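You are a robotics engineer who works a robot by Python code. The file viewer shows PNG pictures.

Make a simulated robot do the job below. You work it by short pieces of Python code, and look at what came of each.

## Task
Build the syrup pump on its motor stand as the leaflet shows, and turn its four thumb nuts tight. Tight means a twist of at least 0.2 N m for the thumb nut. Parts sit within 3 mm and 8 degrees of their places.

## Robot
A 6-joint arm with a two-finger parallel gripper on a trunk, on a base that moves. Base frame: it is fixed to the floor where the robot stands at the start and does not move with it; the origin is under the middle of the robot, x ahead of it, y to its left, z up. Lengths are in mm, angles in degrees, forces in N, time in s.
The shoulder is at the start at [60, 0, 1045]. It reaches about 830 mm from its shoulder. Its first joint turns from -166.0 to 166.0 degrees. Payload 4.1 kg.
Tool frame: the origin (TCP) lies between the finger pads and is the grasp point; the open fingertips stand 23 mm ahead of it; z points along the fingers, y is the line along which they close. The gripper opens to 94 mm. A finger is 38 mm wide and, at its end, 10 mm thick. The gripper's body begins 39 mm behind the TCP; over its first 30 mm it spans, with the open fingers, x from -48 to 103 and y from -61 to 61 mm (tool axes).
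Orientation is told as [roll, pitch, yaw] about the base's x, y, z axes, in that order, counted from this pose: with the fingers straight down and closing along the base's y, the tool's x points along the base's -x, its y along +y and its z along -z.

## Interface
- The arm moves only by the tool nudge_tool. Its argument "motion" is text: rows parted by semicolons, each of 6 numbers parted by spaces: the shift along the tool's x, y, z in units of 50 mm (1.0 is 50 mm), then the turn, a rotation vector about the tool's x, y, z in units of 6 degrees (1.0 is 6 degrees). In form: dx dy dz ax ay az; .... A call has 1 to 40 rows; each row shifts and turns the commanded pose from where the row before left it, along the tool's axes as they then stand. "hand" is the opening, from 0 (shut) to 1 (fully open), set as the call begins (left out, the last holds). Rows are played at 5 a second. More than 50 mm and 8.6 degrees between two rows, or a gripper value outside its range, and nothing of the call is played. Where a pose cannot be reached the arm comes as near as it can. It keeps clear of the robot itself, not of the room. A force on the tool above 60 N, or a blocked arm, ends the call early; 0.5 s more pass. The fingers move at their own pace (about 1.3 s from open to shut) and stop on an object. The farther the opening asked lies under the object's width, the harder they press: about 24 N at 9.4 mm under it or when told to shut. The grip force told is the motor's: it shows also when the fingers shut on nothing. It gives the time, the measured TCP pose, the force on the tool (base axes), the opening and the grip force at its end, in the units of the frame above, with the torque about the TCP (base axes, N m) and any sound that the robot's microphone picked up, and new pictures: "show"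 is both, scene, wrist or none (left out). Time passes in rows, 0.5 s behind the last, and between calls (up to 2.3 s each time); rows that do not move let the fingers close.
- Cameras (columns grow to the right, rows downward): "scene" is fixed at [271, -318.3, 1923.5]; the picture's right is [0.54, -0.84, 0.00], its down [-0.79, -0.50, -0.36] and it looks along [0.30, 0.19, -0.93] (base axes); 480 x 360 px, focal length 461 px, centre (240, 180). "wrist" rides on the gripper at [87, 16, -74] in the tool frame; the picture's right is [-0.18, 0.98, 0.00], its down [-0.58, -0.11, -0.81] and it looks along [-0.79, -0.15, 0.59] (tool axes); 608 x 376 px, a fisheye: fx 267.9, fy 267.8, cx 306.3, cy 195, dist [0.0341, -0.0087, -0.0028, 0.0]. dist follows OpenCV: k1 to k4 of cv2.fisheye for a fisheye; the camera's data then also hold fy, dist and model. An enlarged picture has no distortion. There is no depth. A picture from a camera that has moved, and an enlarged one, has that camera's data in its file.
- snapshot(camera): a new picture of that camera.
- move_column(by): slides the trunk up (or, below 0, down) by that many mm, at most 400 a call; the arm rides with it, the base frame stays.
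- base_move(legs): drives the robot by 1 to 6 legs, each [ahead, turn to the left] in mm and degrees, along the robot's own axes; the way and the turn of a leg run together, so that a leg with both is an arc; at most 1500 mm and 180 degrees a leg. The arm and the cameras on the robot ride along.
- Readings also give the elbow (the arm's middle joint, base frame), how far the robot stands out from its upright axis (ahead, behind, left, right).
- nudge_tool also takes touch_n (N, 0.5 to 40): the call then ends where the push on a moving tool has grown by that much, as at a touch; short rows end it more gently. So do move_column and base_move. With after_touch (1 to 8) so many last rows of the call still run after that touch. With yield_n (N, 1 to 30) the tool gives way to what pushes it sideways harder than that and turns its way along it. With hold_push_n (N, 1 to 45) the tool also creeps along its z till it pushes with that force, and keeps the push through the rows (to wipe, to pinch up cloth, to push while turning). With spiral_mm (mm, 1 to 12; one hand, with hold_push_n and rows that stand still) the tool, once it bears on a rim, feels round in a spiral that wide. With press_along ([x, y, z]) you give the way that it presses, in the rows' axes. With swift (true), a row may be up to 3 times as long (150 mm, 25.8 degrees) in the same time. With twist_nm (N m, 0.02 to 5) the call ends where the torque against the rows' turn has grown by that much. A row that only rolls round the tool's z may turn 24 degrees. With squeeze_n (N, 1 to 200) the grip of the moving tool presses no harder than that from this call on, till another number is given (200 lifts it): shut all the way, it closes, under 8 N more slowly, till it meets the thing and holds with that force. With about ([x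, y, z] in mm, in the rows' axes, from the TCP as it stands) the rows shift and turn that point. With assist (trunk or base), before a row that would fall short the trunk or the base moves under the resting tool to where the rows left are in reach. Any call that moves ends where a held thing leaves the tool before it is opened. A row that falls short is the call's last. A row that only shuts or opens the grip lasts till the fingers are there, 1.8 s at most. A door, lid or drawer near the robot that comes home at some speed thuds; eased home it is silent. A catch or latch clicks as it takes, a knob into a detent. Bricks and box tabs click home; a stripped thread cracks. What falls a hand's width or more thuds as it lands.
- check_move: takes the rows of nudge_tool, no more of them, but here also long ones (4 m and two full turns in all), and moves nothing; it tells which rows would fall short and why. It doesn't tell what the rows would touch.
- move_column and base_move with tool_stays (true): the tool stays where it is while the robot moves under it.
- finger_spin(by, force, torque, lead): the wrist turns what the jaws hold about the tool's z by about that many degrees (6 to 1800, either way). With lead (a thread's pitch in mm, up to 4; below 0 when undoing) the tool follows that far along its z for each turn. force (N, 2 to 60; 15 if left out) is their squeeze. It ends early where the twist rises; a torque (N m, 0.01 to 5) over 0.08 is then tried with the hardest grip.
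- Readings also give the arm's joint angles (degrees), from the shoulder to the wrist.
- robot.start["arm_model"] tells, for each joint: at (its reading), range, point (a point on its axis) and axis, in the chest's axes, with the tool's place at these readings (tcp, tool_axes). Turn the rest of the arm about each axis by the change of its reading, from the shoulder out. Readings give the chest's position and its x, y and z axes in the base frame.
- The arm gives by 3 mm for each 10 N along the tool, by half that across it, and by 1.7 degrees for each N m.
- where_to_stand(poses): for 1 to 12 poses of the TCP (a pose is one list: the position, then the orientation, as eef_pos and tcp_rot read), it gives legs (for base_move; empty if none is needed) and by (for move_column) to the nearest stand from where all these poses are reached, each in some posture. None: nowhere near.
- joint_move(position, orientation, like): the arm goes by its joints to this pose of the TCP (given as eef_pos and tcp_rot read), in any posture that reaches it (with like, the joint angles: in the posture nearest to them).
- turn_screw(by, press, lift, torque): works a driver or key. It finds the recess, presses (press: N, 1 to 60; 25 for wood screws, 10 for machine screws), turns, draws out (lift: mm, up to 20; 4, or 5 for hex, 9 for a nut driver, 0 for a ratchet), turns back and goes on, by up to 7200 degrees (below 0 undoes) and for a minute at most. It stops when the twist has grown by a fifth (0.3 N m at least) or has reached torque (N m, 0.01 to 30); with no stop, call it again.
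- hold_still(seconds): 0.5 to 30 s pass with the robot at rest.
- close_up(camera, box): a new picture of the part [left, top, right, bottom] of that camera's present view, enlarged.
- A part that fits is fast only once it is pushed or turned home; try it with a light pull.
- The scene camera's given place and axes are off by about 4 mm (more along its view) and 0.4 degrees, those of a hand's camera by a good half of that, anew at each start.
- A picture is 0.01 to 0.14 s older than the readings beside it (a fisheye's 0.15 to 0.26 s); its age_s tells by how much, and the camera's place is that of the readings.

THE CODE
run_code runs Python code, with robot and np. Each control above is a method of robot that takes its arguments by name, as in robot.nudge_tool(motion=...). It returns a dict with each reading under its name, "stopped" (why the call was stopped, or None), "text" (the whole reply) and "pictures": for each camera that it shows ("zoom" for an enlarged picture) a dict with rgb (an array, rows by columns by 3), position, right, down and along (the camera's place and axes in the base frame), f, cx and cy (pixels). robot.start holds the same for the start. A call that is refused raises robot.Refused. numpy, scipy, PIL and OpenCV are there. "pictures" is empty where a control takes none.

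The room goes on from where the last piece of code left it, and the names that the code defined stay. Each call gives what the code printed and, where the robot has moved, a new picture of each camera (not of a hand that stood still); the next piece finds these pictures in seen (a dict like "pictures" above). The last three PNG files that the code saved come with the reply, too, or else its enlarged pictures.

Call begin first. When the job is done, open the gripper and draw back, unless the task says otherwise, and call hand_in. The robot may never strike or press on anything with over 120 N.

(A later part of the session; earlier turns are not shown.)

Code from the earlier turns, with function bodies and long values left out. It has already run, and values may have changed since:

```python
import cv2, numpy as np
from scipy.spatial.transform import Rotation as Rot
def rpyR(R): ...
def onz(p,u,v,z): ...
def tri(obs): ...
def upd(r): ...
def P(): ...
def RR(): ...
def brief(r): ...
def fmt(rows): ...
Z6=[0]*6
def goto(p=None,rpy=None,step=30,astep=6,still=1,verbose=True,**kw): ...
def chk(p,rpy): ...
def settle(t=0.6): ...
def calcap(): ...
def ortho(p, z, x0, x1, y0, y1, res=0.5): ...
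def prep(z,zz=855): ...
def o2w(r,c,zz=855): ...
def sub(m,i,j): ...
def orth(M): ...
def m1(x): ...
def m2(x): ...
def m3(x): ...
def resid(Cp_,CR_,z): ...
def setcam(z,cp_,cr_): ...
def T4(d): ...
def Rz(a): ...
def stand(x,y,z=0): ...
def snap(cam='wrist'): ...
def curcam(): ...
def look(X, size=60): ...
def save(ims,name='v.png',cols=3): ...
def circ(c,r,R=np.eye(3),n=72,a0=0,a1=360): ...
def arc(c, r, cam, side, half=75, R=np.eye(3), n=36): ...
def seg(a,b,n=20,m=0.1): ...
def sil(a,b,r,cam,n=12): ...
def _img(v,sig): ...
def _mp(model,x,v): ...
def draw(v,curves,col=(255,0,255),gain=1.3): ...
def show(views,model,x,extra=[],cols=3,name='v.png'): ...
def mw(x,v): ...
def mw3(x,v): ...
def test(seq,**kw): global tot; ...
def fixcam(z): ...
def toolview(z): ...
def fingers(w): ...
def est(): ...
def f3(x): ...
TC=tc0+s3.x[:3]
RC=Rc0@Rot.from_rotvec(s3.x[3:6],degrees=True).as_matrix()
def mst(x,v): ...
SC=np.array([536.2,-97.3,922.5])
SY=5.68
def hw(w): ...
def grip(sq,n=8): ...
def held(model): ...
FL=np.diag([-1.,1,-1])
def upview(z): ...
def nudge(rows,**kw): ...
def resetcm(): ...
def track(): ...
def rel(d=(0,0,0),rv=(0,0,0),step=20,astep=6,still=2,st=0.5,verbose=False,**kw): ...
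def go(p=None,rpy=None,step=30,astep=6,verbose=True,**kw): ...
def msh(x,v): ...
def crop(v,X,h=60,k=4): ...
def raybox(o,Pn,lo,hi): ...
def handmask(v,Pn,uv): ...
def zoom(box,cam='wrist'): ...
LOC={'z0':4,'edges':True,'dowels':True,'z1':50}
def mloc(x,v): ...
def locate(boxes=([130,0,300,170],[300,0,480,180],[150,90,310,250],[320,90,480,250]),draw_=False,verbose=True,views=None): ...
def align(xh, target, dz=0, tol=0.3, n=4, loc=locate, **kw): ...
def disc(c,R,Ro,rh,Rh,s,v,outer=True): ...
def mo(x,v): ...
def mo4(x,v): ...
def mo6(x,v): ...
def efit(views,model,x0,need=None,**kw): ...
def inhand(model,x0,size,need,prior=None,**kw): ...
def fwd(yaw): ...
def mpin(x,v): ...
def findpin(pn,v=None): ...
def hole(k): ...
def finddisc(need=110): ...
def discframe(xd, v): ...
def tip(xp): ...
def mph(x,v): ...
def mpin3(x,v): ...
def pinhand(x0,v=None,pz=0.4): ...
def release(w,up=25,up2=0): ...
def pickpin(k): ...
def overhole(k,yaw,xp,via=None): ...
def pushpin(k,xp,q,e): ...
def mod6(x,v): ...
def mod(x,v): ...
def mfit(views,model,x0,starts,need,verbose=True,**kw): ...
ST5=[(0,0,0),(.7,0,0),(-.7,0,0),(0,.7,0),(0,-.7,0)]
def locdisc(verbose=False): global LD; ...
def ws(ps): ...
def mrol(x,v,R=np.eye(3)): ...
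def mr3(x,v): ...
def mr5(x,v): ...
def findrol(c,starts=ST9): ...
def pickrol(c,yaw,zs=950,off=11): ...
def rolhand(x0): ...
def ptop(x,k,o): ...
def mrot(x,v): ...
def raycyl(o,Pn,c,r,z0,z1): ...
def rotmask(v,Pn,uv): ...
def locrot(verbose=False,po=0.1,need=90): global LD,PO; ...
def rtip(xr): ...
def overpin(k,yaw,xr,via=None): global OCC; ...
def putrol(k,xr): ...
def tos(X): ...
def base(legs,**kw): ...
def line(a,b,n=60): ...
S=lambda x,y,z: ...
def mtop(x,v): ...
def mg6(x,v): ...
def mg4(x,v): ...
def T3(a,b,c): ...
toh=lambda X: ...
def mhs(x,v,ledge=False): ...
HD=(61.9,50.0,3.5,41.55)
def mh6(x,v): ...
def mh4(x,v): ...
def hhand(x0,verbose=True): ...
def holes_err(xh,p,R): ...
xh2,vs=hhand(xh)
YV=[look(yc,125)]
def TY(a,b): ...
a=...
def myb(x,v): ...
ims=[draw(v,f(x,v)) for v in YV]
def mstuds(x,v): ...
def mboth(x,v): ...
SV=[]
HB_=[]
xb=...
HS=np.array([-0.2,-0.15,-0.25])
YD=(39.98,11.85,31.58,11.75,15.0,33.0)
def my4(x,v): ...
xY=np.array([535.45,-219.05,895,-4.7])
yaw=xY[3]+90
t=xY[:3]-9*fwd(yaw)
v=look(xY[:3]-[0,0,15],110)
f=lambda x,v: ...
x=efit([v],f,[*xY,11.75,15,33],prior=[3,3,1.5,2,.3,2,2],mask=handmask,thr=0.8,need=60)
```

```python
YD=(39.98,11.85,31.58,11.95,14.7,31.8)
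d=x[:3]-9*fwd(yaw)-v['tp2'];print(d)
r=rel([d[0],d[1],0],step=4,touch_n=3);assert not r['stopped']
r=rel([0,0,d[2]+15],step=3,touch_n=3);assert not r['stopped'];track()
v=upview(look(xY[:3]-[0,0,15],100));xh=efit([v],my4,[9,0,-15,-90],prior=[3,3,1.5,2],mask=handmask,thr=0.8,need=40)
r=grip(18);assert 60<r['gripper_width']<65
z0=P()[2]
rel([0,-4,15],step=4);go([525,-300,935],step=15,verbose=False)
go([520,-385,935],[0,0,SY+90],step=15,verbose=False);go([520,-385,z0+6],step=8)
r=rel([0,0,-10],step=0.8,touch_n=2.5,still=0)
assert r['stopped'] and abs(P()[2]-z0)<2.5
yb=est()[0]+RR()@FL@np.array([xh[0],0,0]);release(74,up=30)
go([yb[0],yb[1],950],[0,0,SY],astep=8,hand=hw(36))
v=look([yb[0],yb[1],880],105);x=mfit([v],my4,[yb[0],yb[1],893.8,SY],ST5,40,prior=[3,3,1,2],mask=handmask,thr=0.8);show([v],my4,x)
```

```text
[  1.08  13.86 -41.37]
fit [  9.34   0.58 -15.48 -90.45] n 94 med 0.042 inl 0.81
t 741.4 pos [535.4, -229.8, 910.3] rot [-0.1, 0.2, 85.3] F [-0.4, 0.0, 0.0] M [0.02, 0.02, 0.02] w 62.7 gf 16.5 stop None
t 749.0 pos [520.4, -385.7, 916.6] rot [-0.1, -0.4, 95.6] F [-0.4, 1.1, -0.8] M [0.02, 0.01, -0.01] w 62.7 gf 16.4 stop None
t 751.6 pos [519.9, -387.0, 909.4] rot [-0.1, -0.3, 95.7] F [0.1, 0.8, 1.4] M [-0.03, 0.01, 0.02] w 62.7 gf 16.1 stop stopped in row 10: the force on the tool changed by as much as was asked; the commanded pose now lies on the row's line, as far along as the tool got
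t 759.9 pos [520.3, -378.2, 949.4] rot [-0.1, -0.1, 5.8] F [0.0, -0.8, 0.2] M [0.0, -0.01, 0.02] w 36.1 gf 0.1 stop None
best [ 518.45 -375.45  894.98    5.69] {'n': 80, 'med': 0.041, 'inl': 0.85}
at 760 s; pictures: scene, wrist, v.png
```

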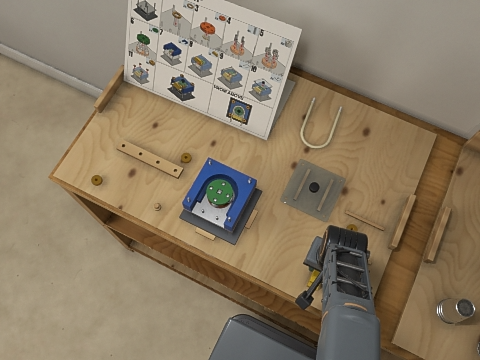

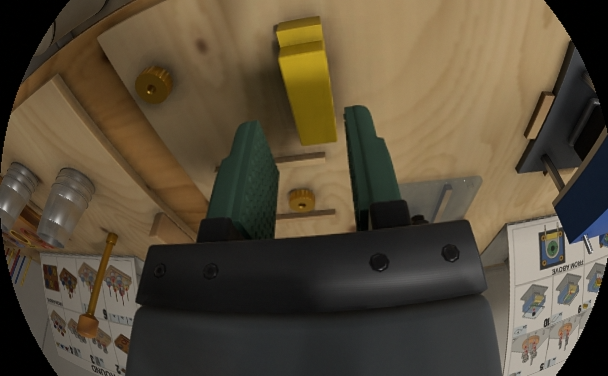

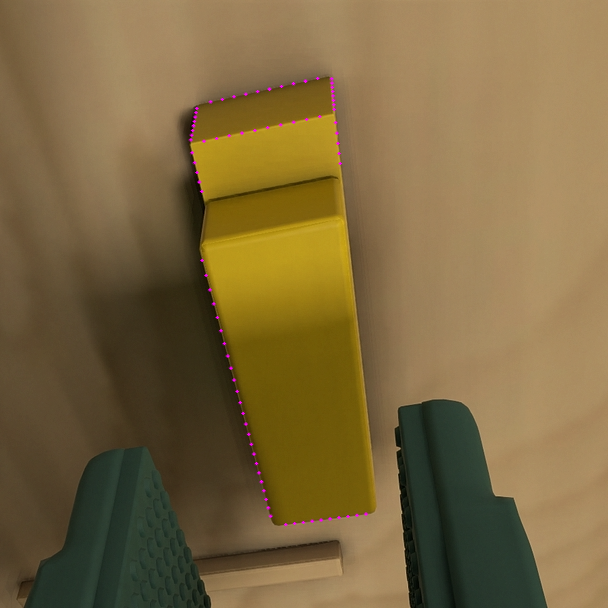

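```python
vA=v;xY=x.copy()
go([xY[0],xY[1],925],[0,0,SY],hand=0.02,squeeze_n=8,step=10);settle(1)
zs=[]
for k in range(2):
    r=rel([0,0,-14],step=0.8,touch_n=2.5,still=0);zs.append(est()[0][2]-23);rel([0,0,5])
print('top at',zs)
rel([0,0,8],hand=hw(34));settle(1);track()
def myb(x,v):
    R=Rot.from_euler('xyz',[x[4],x[5],x[3]],degrees=True).as_matrix();c=np.array(x[:3]);a,b,a2,b2,h1,H=x[6:12] if len(x)>6 else YD
    W=lambda *p:c+R@np.array(p,float);cl=R.T@(v['position']-c);cs=[]
    sx=1 if cl[0]>0 else -1;sy=1 if cl[1]>0 else -1
    cs.append(seg(W(-sx*(a2-.3),-b2,-.3),W(-sx*(a2-.3),b2,-.3),14,0.15))
    cs.append(seg(W(-a2,-sy*(b2-.3),-.3),W(a2,-sy*(b2-.3),-.3),24,0.05))
    if abs(cl[0])>a+5:
        cs+=[seg(W(sx*a,-b,-H),W(sx*a,b,-H),14,0.1),seg(W(sx*a,-b,-h1),W(sx*a,b,-h1),14,0.1),seg(W(sx*(a2-.3),-b2,-h1),W(sx*(a2-.3),b2,-h1),12,0.15)]
        for j in(1,-1): cs+=[seg(W(sx*a,j*b,-H),W(sx*a,j*b,-h1),8,0.1),seg(W(sx*a,j*b,-h1),W(sx*a2,j*b,-h1),5,0.15)]
    if abs(cl[1])>b+25:
        cs+=[seg(W(-a,sy*b,-H),W(a,sy*b,-H),24,0.05),seg(W(-a,sy*b,-h1),W(a,sy*b,-h1),24,0.02)]
        for i in(1,-1): cs+=[seg(W(i*a,sy*b,-H),W(i*a,sy*b,-h1),8,0.1),seg(W(i*a,-b,-h1),W(i*a,b,-h1),8,0.1),seg(W(i*(a2-.2),-b2,-.5),W(i*(a2-.2),b2,-.5),8,0.15)]
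    return cs
vB=look(xY[:3]-[8,0,12],100)
VS=[YV[0],YV[1],vA,vB];ids={id(v_):k for k,v_ in enumerate(VS)}
def f(x,v):
    k=ids[id(v)];return myb(np.r_[x[5+4*k:9+4*k],0,0,40,x[:5]],v)
x0=np.r_[11.9,31.6,11.95,15,32,[535.45,-219.05,894,-4.7]*2,xY[:2],894.5,SY,xY[:2],894.5,SY]
x=efit(VS,f,x0,prior=[1]*5+[1.5,1.5,.7,1]*4,mask=handmask,thr=0.8,search=(1.5,1,.5,.3));show(VS,f,x,cols=2)
```

```text
t 762.1 pos [519.1, -376.2, 923.7] rot [-0.1, 0.0, 5.8] F [0.6, -0.8, -0.2] M [0.01, 0.0, 0.0] w 8.7 gf 0.1 stop None
t 765.9 pos [519.0, -376.0, 918.0] rot [-0.1, 0.0, 5.8] F [-0.4, -0.1, -0.6] M [0.0, -0.01, -0.01] w 1.6 gf 0.1 stop stopped in row 11: the force on the tool changed by as much as was asked; the commanded pose now lies on the row's line, as far along as the tool got
t 769.9 pos [518.6, -376.5, 918.7] rot [-0.1, 0.0, 5.8] F [-0.4, 0.6, 0.6] M [0.01, -0.01, -0.04] w 1.6 gf 0.1 stop stopped in row 9: the force on the tool changed by as much as was asked; the commanded pose now lies on the row's line, as far along as the tool got
top at [np.float64(894.851643922887), np.float64(895.238869900606)]
fit [  11.84   31.64   12.18   15.32   31.94  535.56 -219.11  895.27   -4.76  535.37 -219.64  894.97   -4.8   518.41 -375.54  895.59    5.53  517.29 -376.46
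  895.53    5.7 ] n 425 med 0.042 inl 0.87
at 774 s; pictures: scene, wrist, v.png
```

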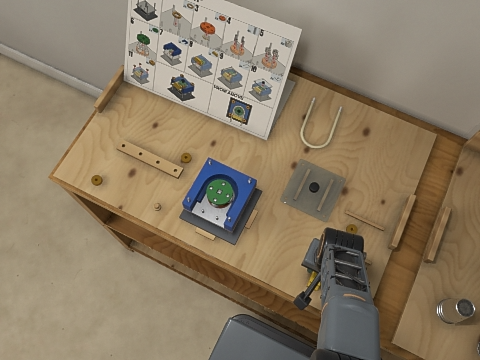

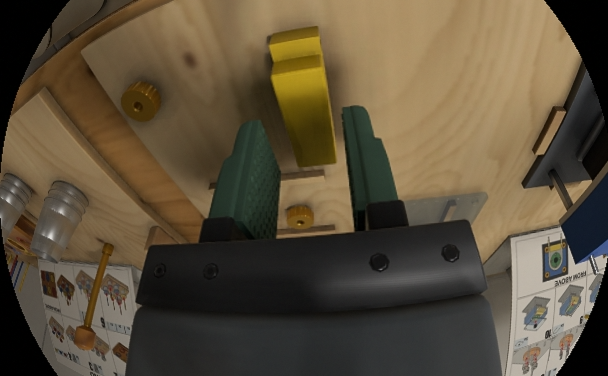

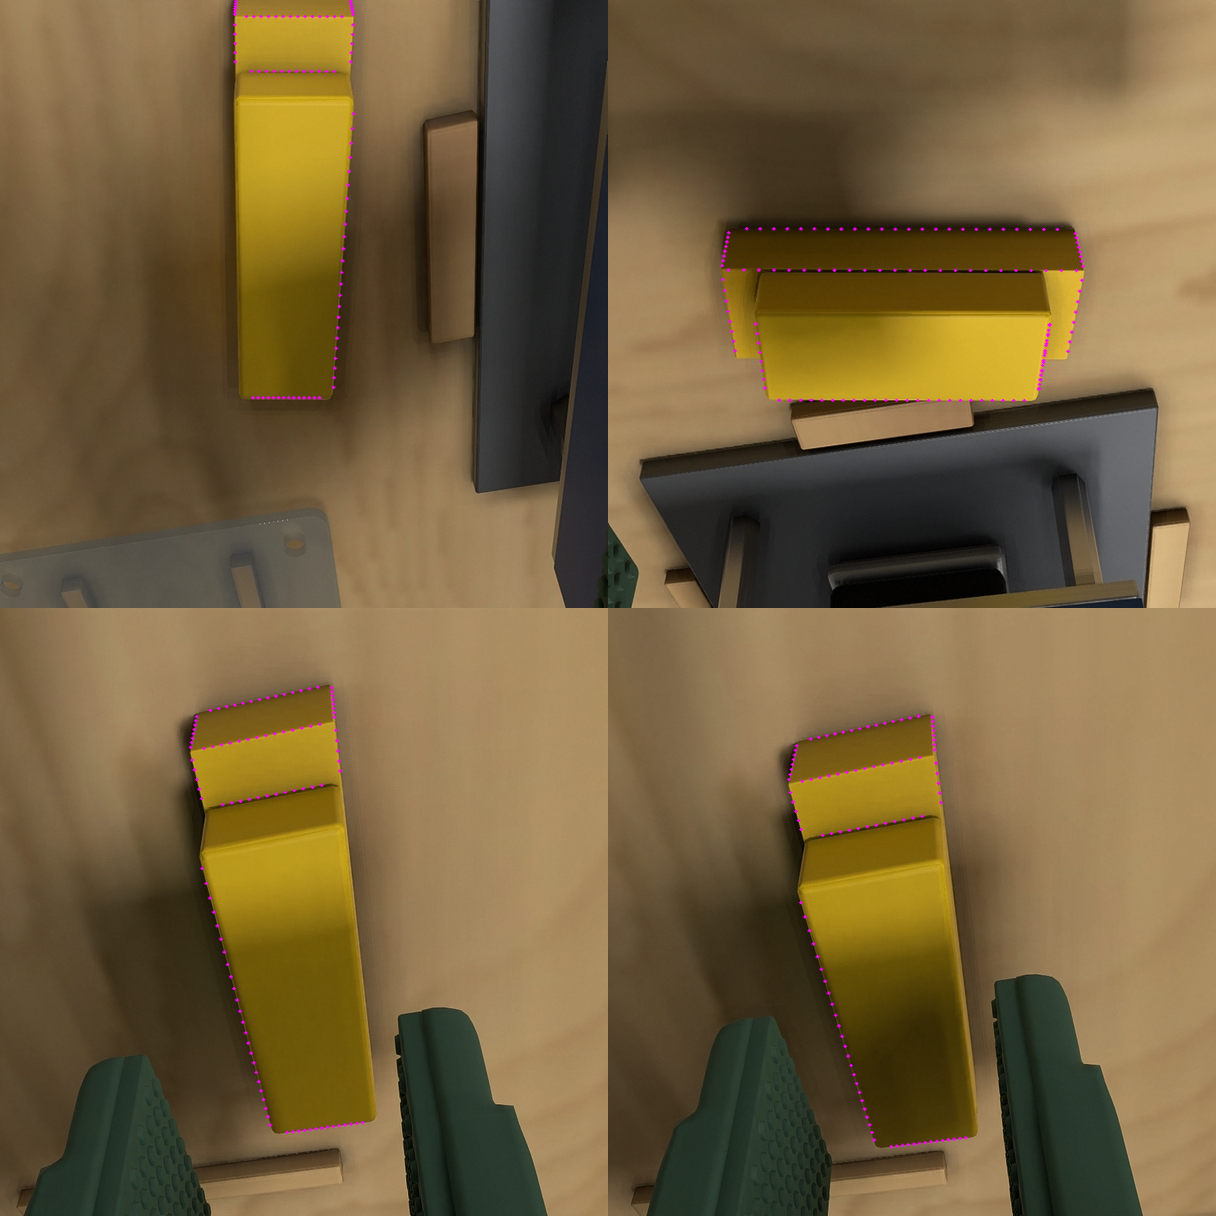

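```python
YD=(40.05,11.86,31.68,12.15,15.3,32.0)
def my6(x,v): return myb(np.r_[x[:6],YD],v)
x=efit([vB],my4,x[17:21],prior=[3,3,.5,2],mask=handmask,thr=0.8,need=50);d=x[:3]-vB['tp2'];print(d)
rel([d[0],d[1],-6],step=3);track()
v=look(x[:3]-[8,0,12],100);x=efit([v],my4,x,prior=[3,3,.5,2],mask=handmask,thr=0.8,need=50);d=x[:3]-v['tp2'];print(d)
r=rel([d[0],d[1],d[2]+18.6],step=2,touch_n=3);track();assert not r['stopped']
v=upview(look(x[:3]-[8,0,12],100));xh=efit([v],my4,[0,0,-18.6,0],prior=[3,3,.7,2],mask=handmask,thr=0.8,need=50)
r=grip(18);assert 21<r['gripper_width']<25.5
rel([0,0,12],step=3)
def yhand(x0):
    v=upview(look(P()+RR()@FL@[-12,0,-30],95));return mfit([v],my6,x0,[(0,0,0),(.7,0,0),(-.7,0,0)],50,prior=[2,.5,.5,.5,1,1],mask=handmask,thr=0.8),v
xh,v=yhand([xh[0],0.2,xh[2],0,0,0]);show([v],my6,xh)
```

```text
fit [ 517.38 -376.49  895.43    5.64] n 104 med 0.038 inl 0.83
[ -1.68   0.54 -35.4 ]
fit [ 516.96 -376.05  894.69    5.81] n 104 med 0.053 inl 0.82
[ -0.04   0.94 -29.07]
fit [  0.31  -0.16 -19.84  -0.27] n 104 med 0.044 inl 0.87
t 779.9 pos [517.2, -375.3, 914.9] rot [-0.2, 0.0, 5.8] F [-0.1, -0.3, 0.2] M [-0.03, -0.01, -0.01] w 22.9 gf 16.3 stop None
best [  0.24   0.52 -19.62   0.01   0.08  -0.15] {'n': 87, 'med': 0.032, 'inl': 0.85}
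at 782 s; pictures: scene, wrist, v.png
```

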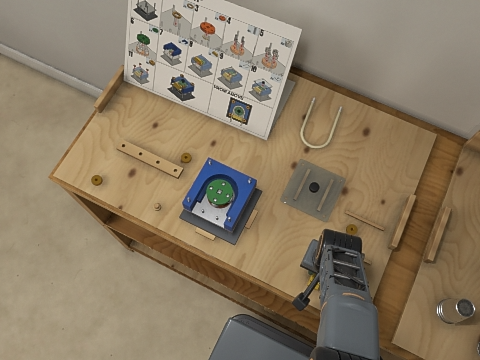

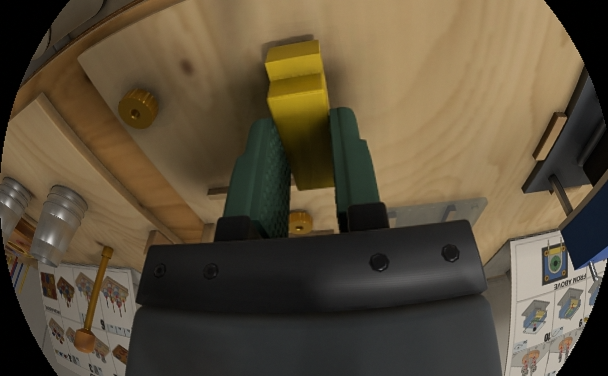

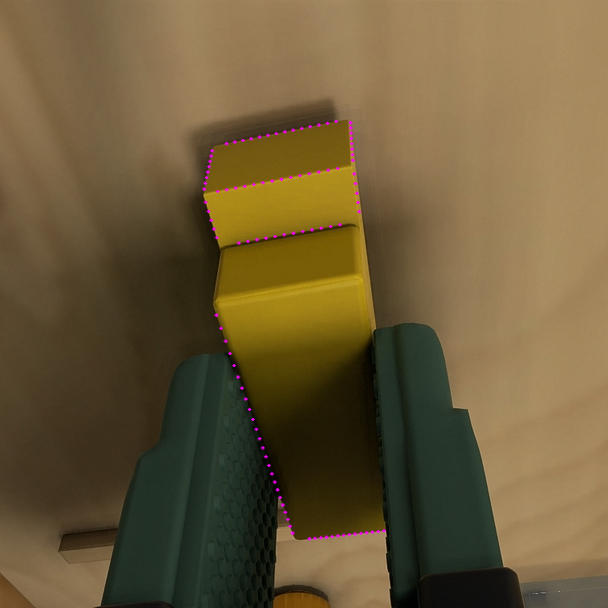

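```python
LOC2={'dowels':False,'z0':42}
def mloc2(x,v):
    dR=Rot.from_rotvec(x[3:6],degrees=True).as_matrix();o=v['tp2']
    W=lambda a,b,z=0:o+dR@(stand(a,b,z)-o)+x[:3];cs=[]
    for i in(1,-1):
        for j in(1,-1): cs+=sil(W(i*50,j*50,LOC2['z0']),W(i*50,j*50,53),2.95,v,12)
    e=Rot.from_matrix(dR@Rz(SY+HS[2])).as_euler('xyz',degrees=True)
    return cs+mhs(np.r_[W(HS[0],HS[1],39.5),e[2],e[0],e[1],HD],v)[:8]
def locate2(boxes=([130,0,310,180],[300,0,490,190],[150,90,310,250],[320,90,490,250]),draw_=False,verbose=True,mask=handmask,need=120):
    vs=[zoom(b) for b in boxes]
    x=mfit(vs,mloc2,np.zeros(6),[(0,0,0),(0,0,.8),(0,0,-.8)],need,search=(1.5,0.8,0.5,0.3),prior=[0.6,0.6,0.6,0.06,0.06,0.06],mask=mask,verbose=verbose,thr=0.8)
    if draw_: show(vs,mloc2,x,cols=2)
    dR=Rot.from_rotvec(x[3:6],degrees=True).as_matrix()
    return vs[0]['tp2']-dR.T@x[:3],dR.T@vs[0]['tR2']
go([*P()[:2],1045],step=10,verbose=False)
tg=stand(-50,0);t=tg-Rz(SY+90)@[xh[0],xh[1],0]
go([t[0],t[1],1045],[0,0,SY+90],step=15,astep=5);go([t[0],t[1],1020],step=6)
xh,v=yhand(xh)
p,R=locate2(draw_=True);print(tos(p+R@FL@(xh[:3]-[0,0,32])),rpyR(R))
```

```text
t 789.9 pos [488.3, -101.8, 1045.1] rot [0.2, 0.1, 95.1] F [0.0, 0.1, -1.0] M [0.02, -0.02, 0.0] w 22.9 gf 17.1 stop None
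t 792.0 pos [488.2, -101.7, 1022.0] rot [0.2, 0.2, 95.6] F [0.5, 0.5, 0.0] M [-0.01, 0.04, 0.02] w 22.9 gf 16.2 stop None
best [  0.3    0.46 -19.71   0.13  -0.19  -0.13] {'n': 87, 'med': 0.041, 'inl': 0.86}
best [ 0.37 -0.51  0.61 -0.    0.02  0.02] {'n': 292, 'med': 0.049, 'inl': 0.77}
[-49.66   2.09 969.4 ] [ 0.13  0.18 95.6 ]
at 792 s; pictures: scene, wrist, v.png
```

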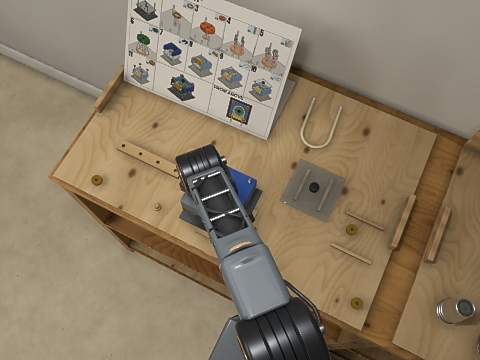

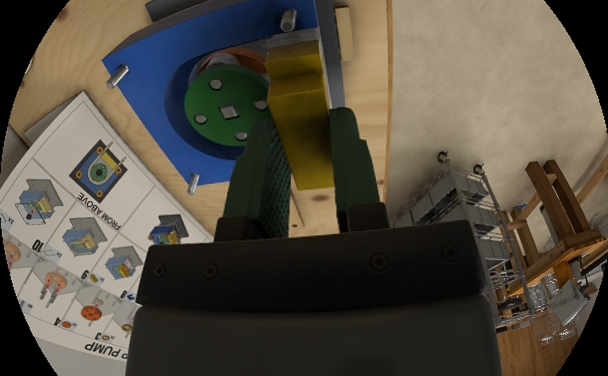

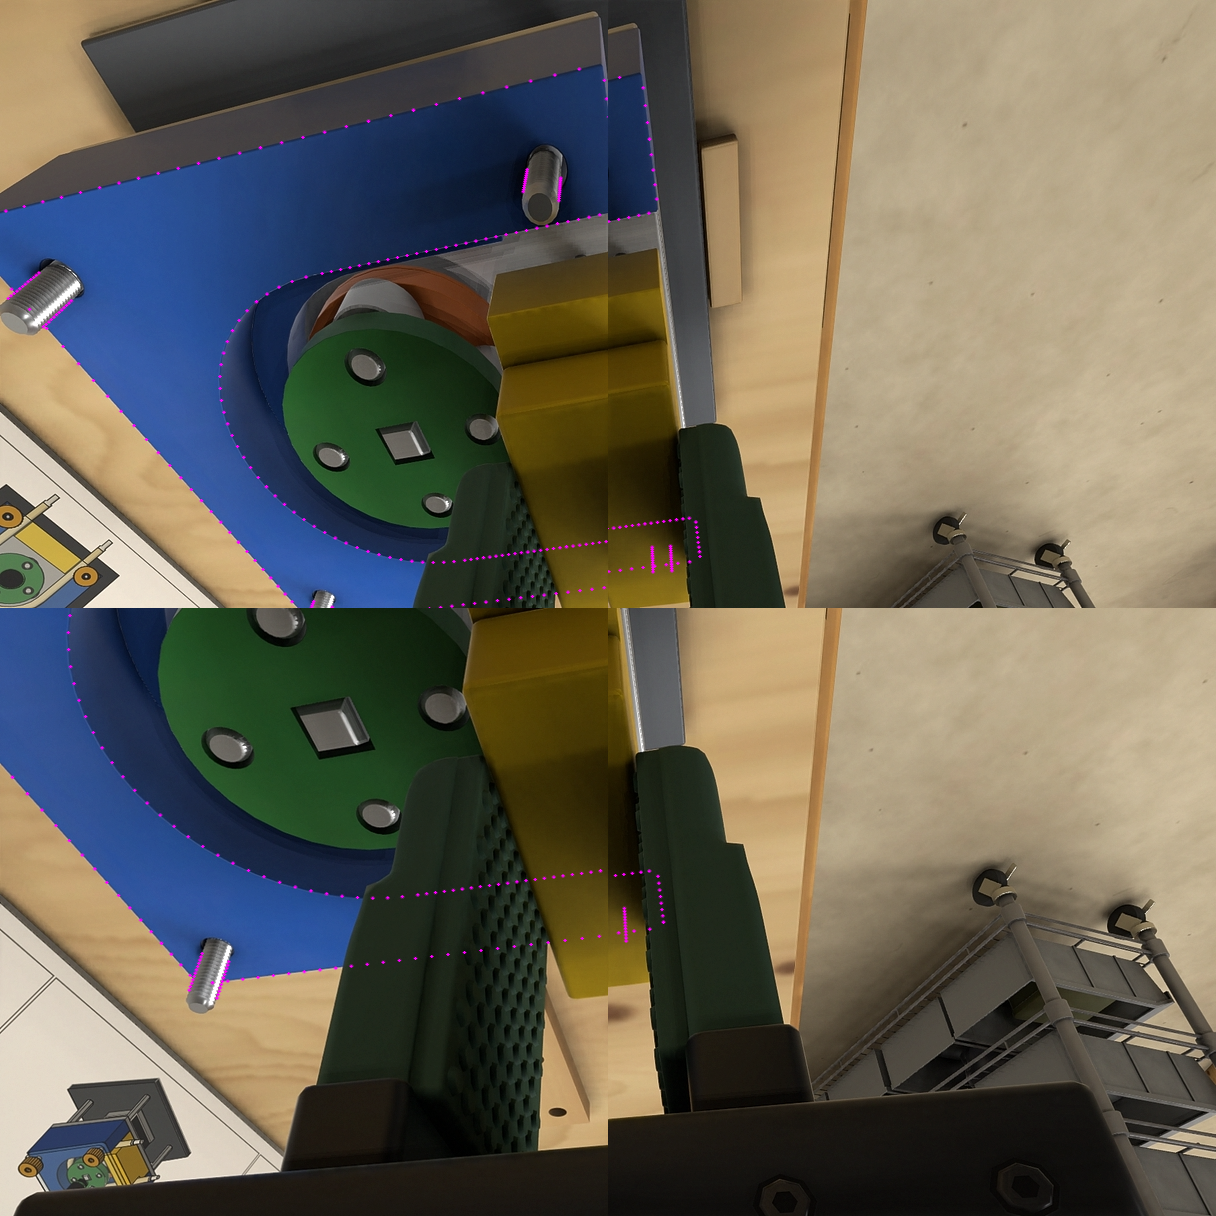

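```python
YB=([130,0,310,180],[200,0,380,150],[150,90,310,250])
hb=xh[:3]-[0,0,32]
q,e=align(hb,tg,dz=-4,tol=0.5,loc=locate2,boxes=YB,need=90)
r=rel([e[0],e[1],939.5-q[2]],step=2,touch_n=3);assert not r['stopped']
xh,v=yhand(xh);hb=xh[:3]-[0,0,32]
q,e=align(hb,tg,tol=0.35,loc=locate2,boxes=YB,need=90)
assert np.linalg.norm(e)<0.7
r=rel([e[0]*.5,e[1]*.5,931.6-q[2]],step=0.7,touch_n=2.5,still=0,verbose=True);brief(settle(1))
p,R=locate2(boxes=YB,need=80);xh2,v=yhand(xh);print('bottom',tos(p+R@FL@(xh2[:3]-[0,0,32])),'tips',p[2]-23)
save([v,zoom([200,30,400,230])])
```

```text
held at [ 486.6  -100.13  969.34] err [-0.16 -2.12] rpy [ 0.12  0.16 95.6 ]
held at [ 486.25 -102.72  965.28] err [0.2  0.47] rpy [ 0.14  0.18 95.6 ]
held at [ 486.62 -102.17  965.08] err [-0.17 -0.08] rpy [ 0.13  0.18 95.6 ]
best [  0.89   0.43 -19.89  -0.28  -0.14  -0.06] {'n': 66, 'med': 0.021, 'inl': 0.74}
Traceback (most recent call last):
  File "code101", line 6, in <module>
    xh,v=yhand(xh);hb=xh[:3]-[0,0,32]
         ~~~~~^^^^
  File "code99", line 12, in yhand
    v=upview(look(P()+RR()@FL@[-12,0,-30],95));return mfit([v],my6,x0,[(0,0,0),(.7,0,0),(-.7,0,0)],50,prior=[2,.5,.5,.5,1,1],mask=handmask,thr=0.8),v
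                                                      ~~~~^^^^^^^^^^^^^^^^^^^^^^^^^^^^^^^^^^^^^^^^^^^^^^^^^^^^^^^^^^^^^^^^^^^^^^^^^^^^^^^^^^^^^^^^^
  File "code59", line 16, in mfit
    if best[0]<need or best[2]['inl']<0.55: show(views,model,best[1],cols=2);raise RuntimeError('bad fit %s'%(best,))
                                                                             ^^^^^^^^^^^^^^^^^^^^^^^^^^^^^^^^^^^^^^^^
RuntimeError: bad fit (48.839999999999996, array([  0.89,   0.43, -19.89,  -0.28,  -0.14,  -0.06]), {'n': 66, 'med': 0.021, 'inl': 0.74})
at 798 s; pictures: scene, wrist, v.png
```

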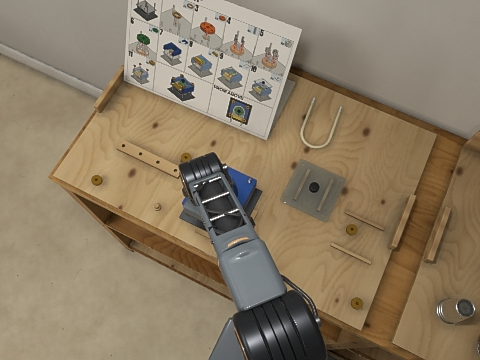

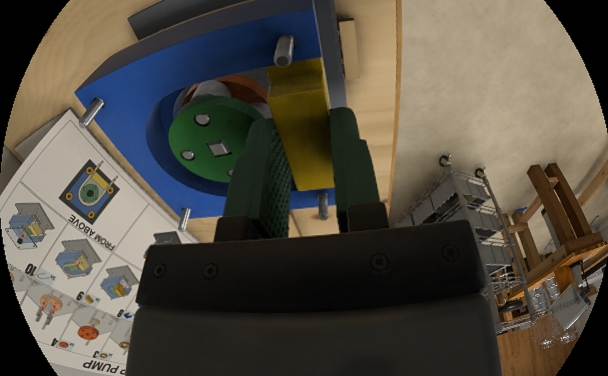

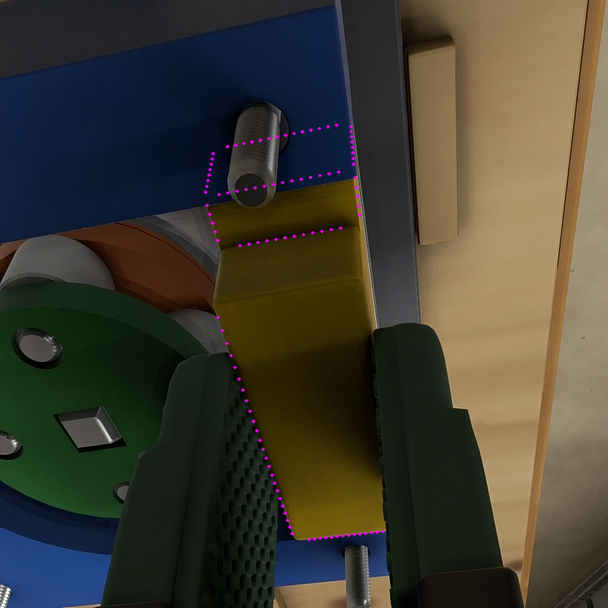

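```python
print(xh);hb=xh[:3]-[0,0,32]
q,e=align(hb,tg,tol=0.35,loc=locate2,boxes=YB,need=80)
assert np.linalg.norm(e)<0.7
r=rel([e[0]*.5,e[1]*.5,931.6-q[2]],step=0.7,touch_n=2.5,still=0,verbose=True);brief(settle(1))
p,R=locate2(boxes=YB,need=70);print('bottom',tos(p+R@FL@hb),'tips',p[2]-23)
v=upview(look(P()+RR()@FL@[-12,0,-30],95));save([draw(v,my6(xh,v))])
```

```text
[  0.3    0.46 -19.71   0.13  -0.19  -0.13]
held at [ 486.41 -102.59  938.76] err [0.04 0.34] rpy [ 0.11  0.2  95.72]
t 800.1 pos [488.6, -103.9, 987.0] rot [0.2, 0.3, 95.6] F [-0.4, -0.5, -1.1] M [-0.03, -0.01, 0.03] w 22.9 gf 16.5 stop stopped in row 7: the force on the tool changed by as much as was asked; the commanded pose now lies on the row's line, as far along as the tool got
t 801.6 pos [488.6, -103.9, 987.2] rot [0.2, 0.3, 95.6] F [-0.1, -1.5, 0.4] M [-0.08, -0.02, 0.01] w 22.9 gf 16.1 stop None
best [ 0.35 -0.56 -0.53  0.03  0.03 -0.05] {'n': 229, 'med': 0.054, 'inl': 0.8}
bottom [-50.15  -0.6  935.71] tips 964.4255682043579
at 802 s; pictures: scene, wrist, v.png
```

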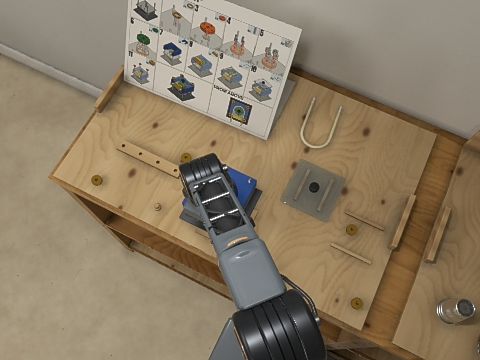

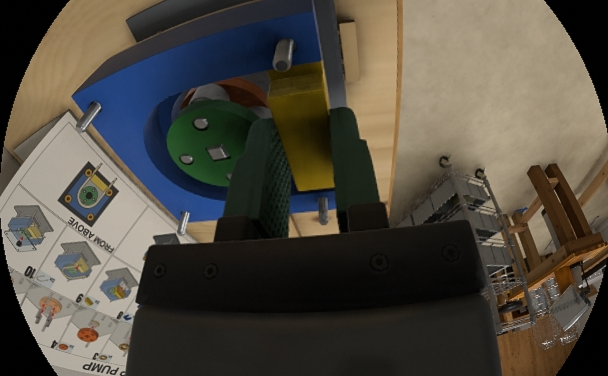

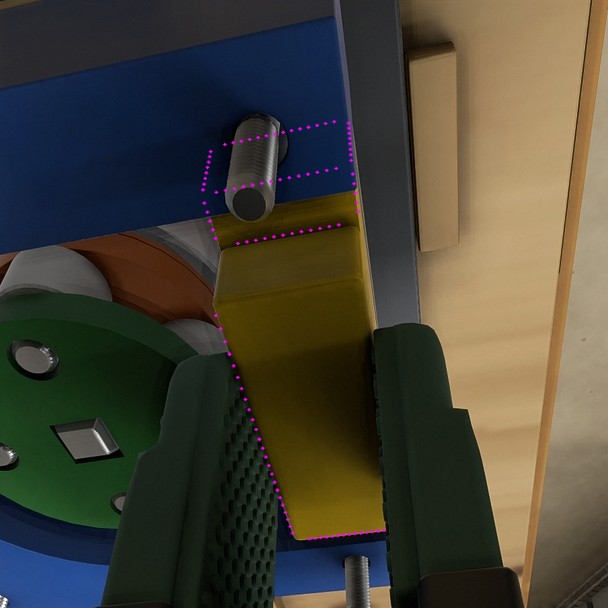

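```python
def force(t=1.5,n=3):
    rs=[settle(t) for i in range(n)];return np.mean([r['wrist_force'] for r in rs],0),np.mean([r['moment'] for r in rs],0)
np.set_printoptions(precision=3)
print(force())
rel(Rz(SY)@[0,-0.8,0.0]);print(force())
r=rel([0,0,-4.0],step=0.6,touch_n=3,still=0,verbose=True);print(force())
np.set_printoptions(precision=2)
p,R=locate2(boxes=YB,need=70);print('bottom',tos(p+R@FL@hb),'tips',p[2]-23)
v=upview(look(P()+RR()@FL@[-12,0,-30],95));save([draw(v,my6(xh,v))])
```

```text
(array([-0.267, -0.733, -0.267]), array([-0.047, -0.017,  0.   ]))
(array([-0.9,  0.5, -0.5]), array([ 0.013,  0.023, -0.003]))
t 813.5 pos [487.2, -103.7, 982.8] rot [0.2, 0.1, 95.6] F [0.0, 0.4, 0.2] M [0.0, 0.01, 0.0] w 22.9 gf 16.1 stop None
(array([ 0.2  , -0.233, -0.333]), array([-0.01 ,  0.003, -0.013]))
best [-0.16  0.08 -0.82  0.05  0.03 -0.09] {'n': 219, 'med': 0.053, 'inl': 0.83}
bottom [-50.    -0.81 931.69] tips 960.4011630827049
at 819 s; pictures: scene, wrist, v.png
```

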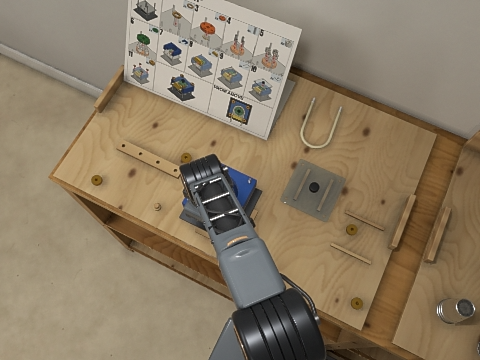

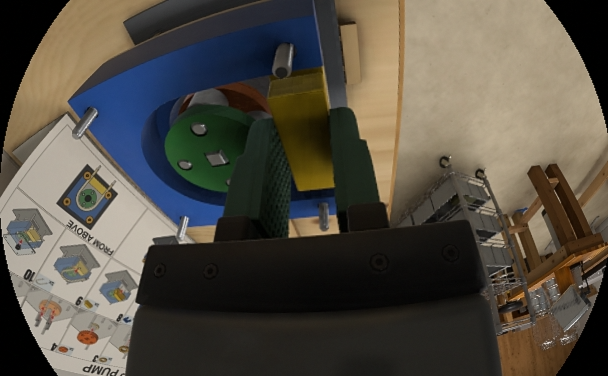

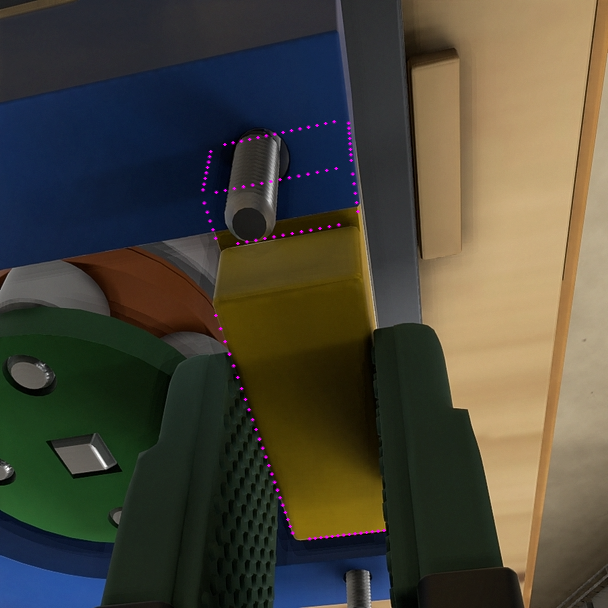

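```python
r=nudge([Z6]*4,hand=hw(28));print([l for l in r['text'].split('\n') if 'sound' in l or 'heard' in l]);settle()
rel([0,0,30],step=5,touch_n=4);go([*P()[:2],1030],verbose=False)
go([*stand(-60,0)[:2],1030],[0,0,SY],astep=8,hand=1,verbose=False);go([*stand(-75,0)[:2],1010],verbose=False)
v=zoom([200,20,420,200]);p,R=locate2(boxes=([200,20,420,240],));v=setcam(v,p+R@TC,R@RC)
x=efit([v],my6,[*stand(-50,0,32.5),SY+90,0,0],prior=[2,2,2,1,1,1],mask=handmask,thr=0.8);print(tos(x[:3]))
save([draw(v,[]),draw(v,my6(x,v))])
```

```text
[]
best [ 0.29  0.02 -0.17  0.06 -0.    0.02] {'n': 126, 'med': 0.106, 'inl': 0.62}
Traceback (most recent call last):
  File "code104", line 5, in <module>
    v=zoom([200,20,420,200]);p,R=locate2(boxes=([200,20,420,240],));v=setcam(v,p+R@TC,R@RC)
                                 ~~~~~~~^^^^^^^^^^^^^^^^^^^^^^^^^^^
  File "code100", line 12, in locate2
    x=mfit(vs,mloc2,np.zeros(6),[(0,0,0),(0,0,.8),(0,0,-.8)],need,search=(1.5,0.8,0.5,0.3),prior=[0.6,0.6,0.6,0.06,0.06,0.06],mask=mask,verbose=verbose,thr=0.8)
  File "code59", line 16, in mfit
    if best[0]<need or best[2]['inl']<0.55: show(views,model,best[1],cols=2);raise RuntimeError('bad fit %s'%(best,))
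                                                                             ^^^^^^^^^^^^^^^^^^^^^^^^^^^^^^^^^^^^^^^^
RuntimeError: bad fit (78.12, array([ 0.29,  0.02, -0.17,  0.06, -0.  ,  0.02]), {'n': 126, 'med': 0.106, 'inl': 0.62})
at 829 s; pictures: scene, wrist, v.png
```

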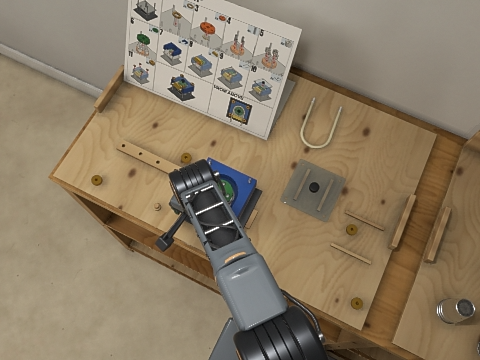

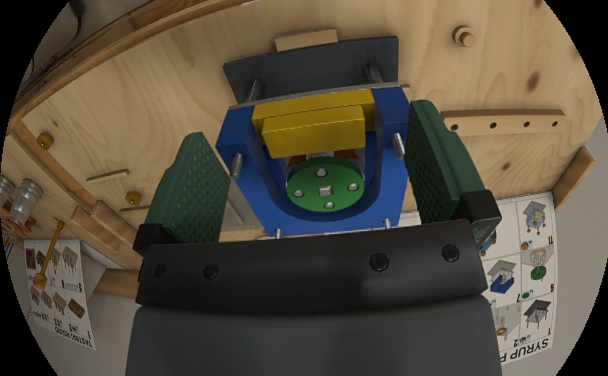

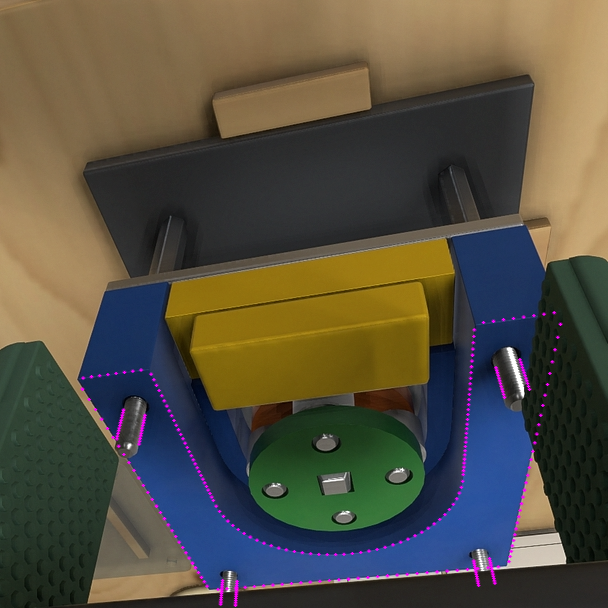

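```python
go([*P()[:2],1040],verbose=False)
go([640,-260,1040],[0,0,SY],verbose=False);lc=np.array([688,-266,872.]);LV=[look(lc,175)]
tc=np.array([850,-192,866.])
go([760,-215,1000],[0,0,20],verbose=False);TV=[look(tc,170)]
go([810,-260,1000],[0,0,80],astep=8);TV.append(look(tc,170))
go([690,-310,1000],[0,0,SY+90],astep=8);LV.append(look(lc,175))
s=zoom([216,84,262,134],'scene')
save(TV+[s]+LV)
```

```text
t 837.5 pos [809.7, -260.6, 1000.3] rot [0.0, -0.1, 79.8] F [-0.3, -0.3, -0.3] M [0.05, 0.0, -0.01] w 93.8 gf 0.2 stop None
t 839.5 pos [688.3, -310.0, 999.4] rot [-0.1, -0.1, 95.8] F [-0.2, 0.8, 0.0] M [0.0, 0.03, -0.01] w 93.8 gf 0.0 stop None
at 840 s; pictures: scene, wrist, v.png
```

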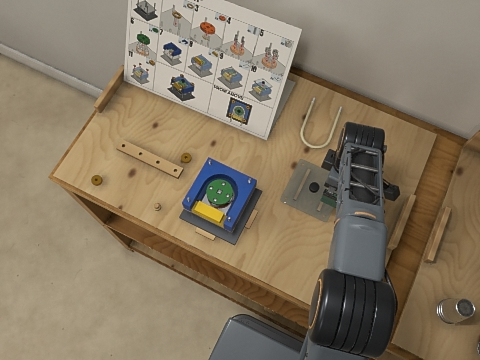

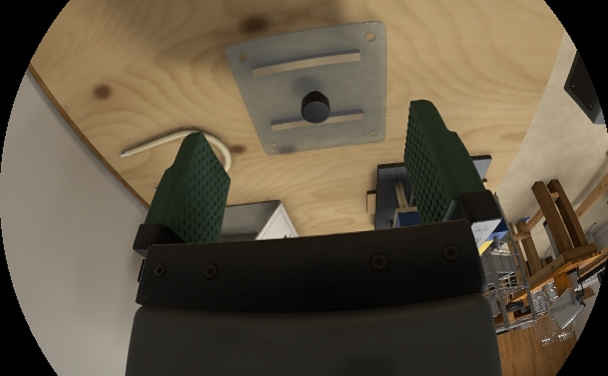

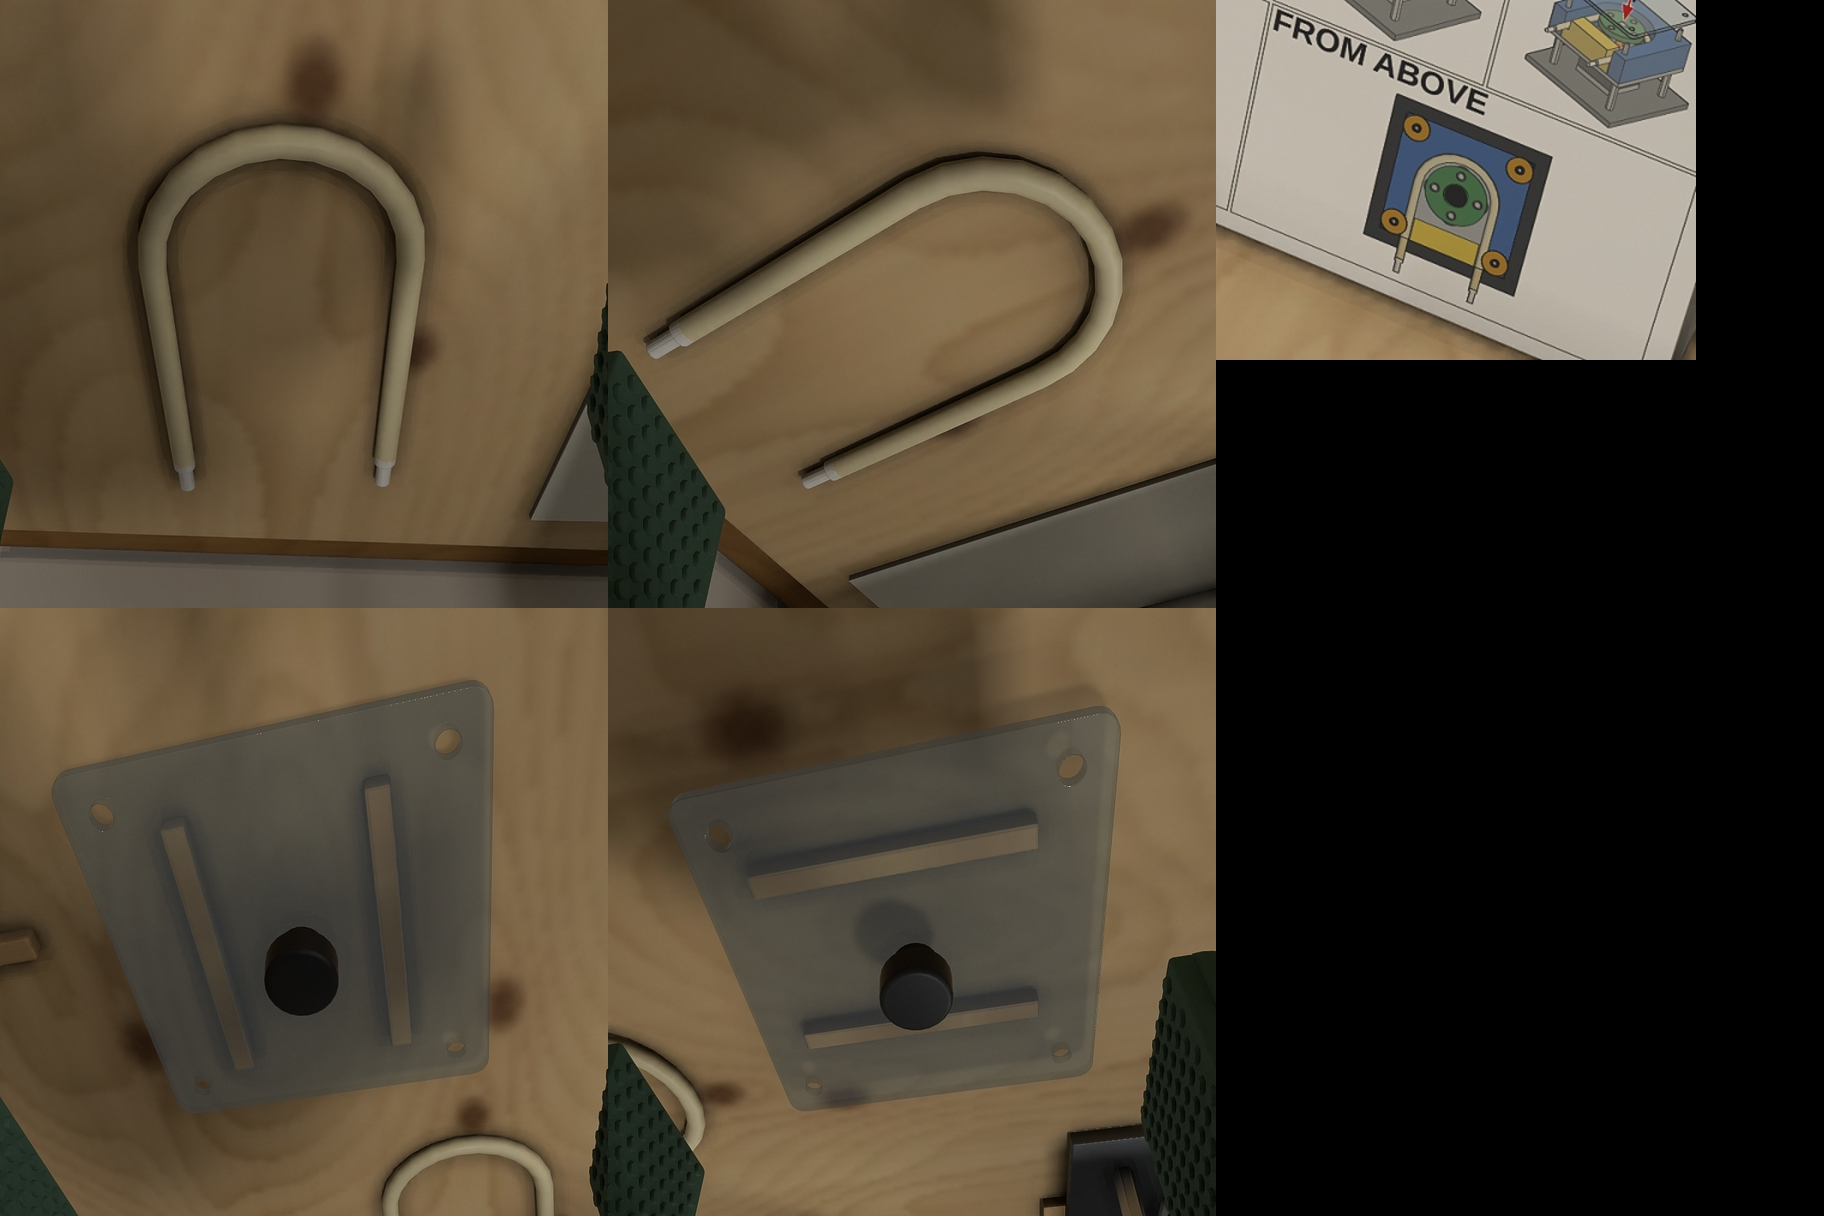

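```python
e1=tri([(TV[0],187,487),(TV[1],652-608,350)]);e2=tri([(TV[0],382,483),(TV[1],806-608,484)]);print(e1,e2)
ap=onz(TV[0],284,142,866);print(ap)
em=(onz(TV[0],187,487,866)+onz(TV[0],382,483,866))/2;d=ap-em;ty=np.degrees(np.arctan2(d[1],d[0]));print(np.linalg.norm(d),ty)
def tsil(Pc,Tc,r,cam):
    dv=cam['position']-Pc;dv-=Tc*(dv*Tc).sum(1)[:,None];D=np.linalg.norm(dv,axis=1)[:,None];dv/=D;s=np.cross(Tc,dv);c=r/D;sn=np.sqrt(1-c*c)
    return [(Pc+r*(c*dv+k*sn*s),Tc) for k in(1,-1)]
def mtb(x,v):
    R=Rot.from_euler('xyz',[x[4],x[5],x[3]],degrees=True).as_matrix();c=np.array(x[:3]);Rc,r,L,L2,rb,Ra=x[6:12] if len(x)>6 else TD
    W=lambda *p:c+R@np.array(p,float);cs=tsil(*circ(c,Ra,R,36,-88,88),r,v)
    for j in(1,-1):
        cs+=tsil(*seg(W(0,j*Rc,0),W(-L,j*Rc,0),24,0.04),r,v)+tsil(*seg(W(-L-3,j*Rc,0),W(-L2,j*Rc,0),5,0.15),rb,v)
        sx=1 if (R.T@(v['position']-W(-L2,0,0)))[0]>0 else -1
        Re=R@Rot.from_euler('y',90,degrees=True).as_matrix()
        dv=Re.T@(v['position']-W(-L2,j*Rc,0));a=np.degrees(np.arctan2(dv[1],dv[0]))
        cs.append(circ(W(-L2,j*Rc,0),rb,Re,7,a-40+(0 if sx>0 else 180),a+40+(0 if sx>0 else 180)))
    return cs
ims=[];c=ap-36.5*fwd(ty)
for v in TV:
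    f=lambda x,v:mtb(np.r_[x[0],x[1],862+x[4],x[2],0,0,x[3:]],v)
    x=efit([v],f,[c[0],c[1],ty,36.5,4,np.linalg.norm(d)-36.5-11,np.linalg.norm(d)-36.5,2.7,36.3],prior=[3,3,3,2,1,.01,3,1,2],mask=handmask,thr=0.8);ims.append(draw(v,f(x,v),gain=1.6))
save(ims)
```

```text
(array([ 930.33, -217.4 ,  866.59]), [0.1, 0.1]) (array([ 916.01, -144.37,  867.17]), [0.4, 0.4])
[ 788.28 -205.97  866.  ]
137.9234510483909 -169.48511832730418
fit [ 824.7  -200.22 -168.9    37.08    3.9    90.42  100.      2.64   36.84] n 202 med 0.037 inl 0.94
fit [ 825.44 -199.57 -168.96   37.09    3.97   90.42   99.92    2.75   36.81] n 202 med 0.026 inl 0.87
at 840 s; pictures: v.png
```

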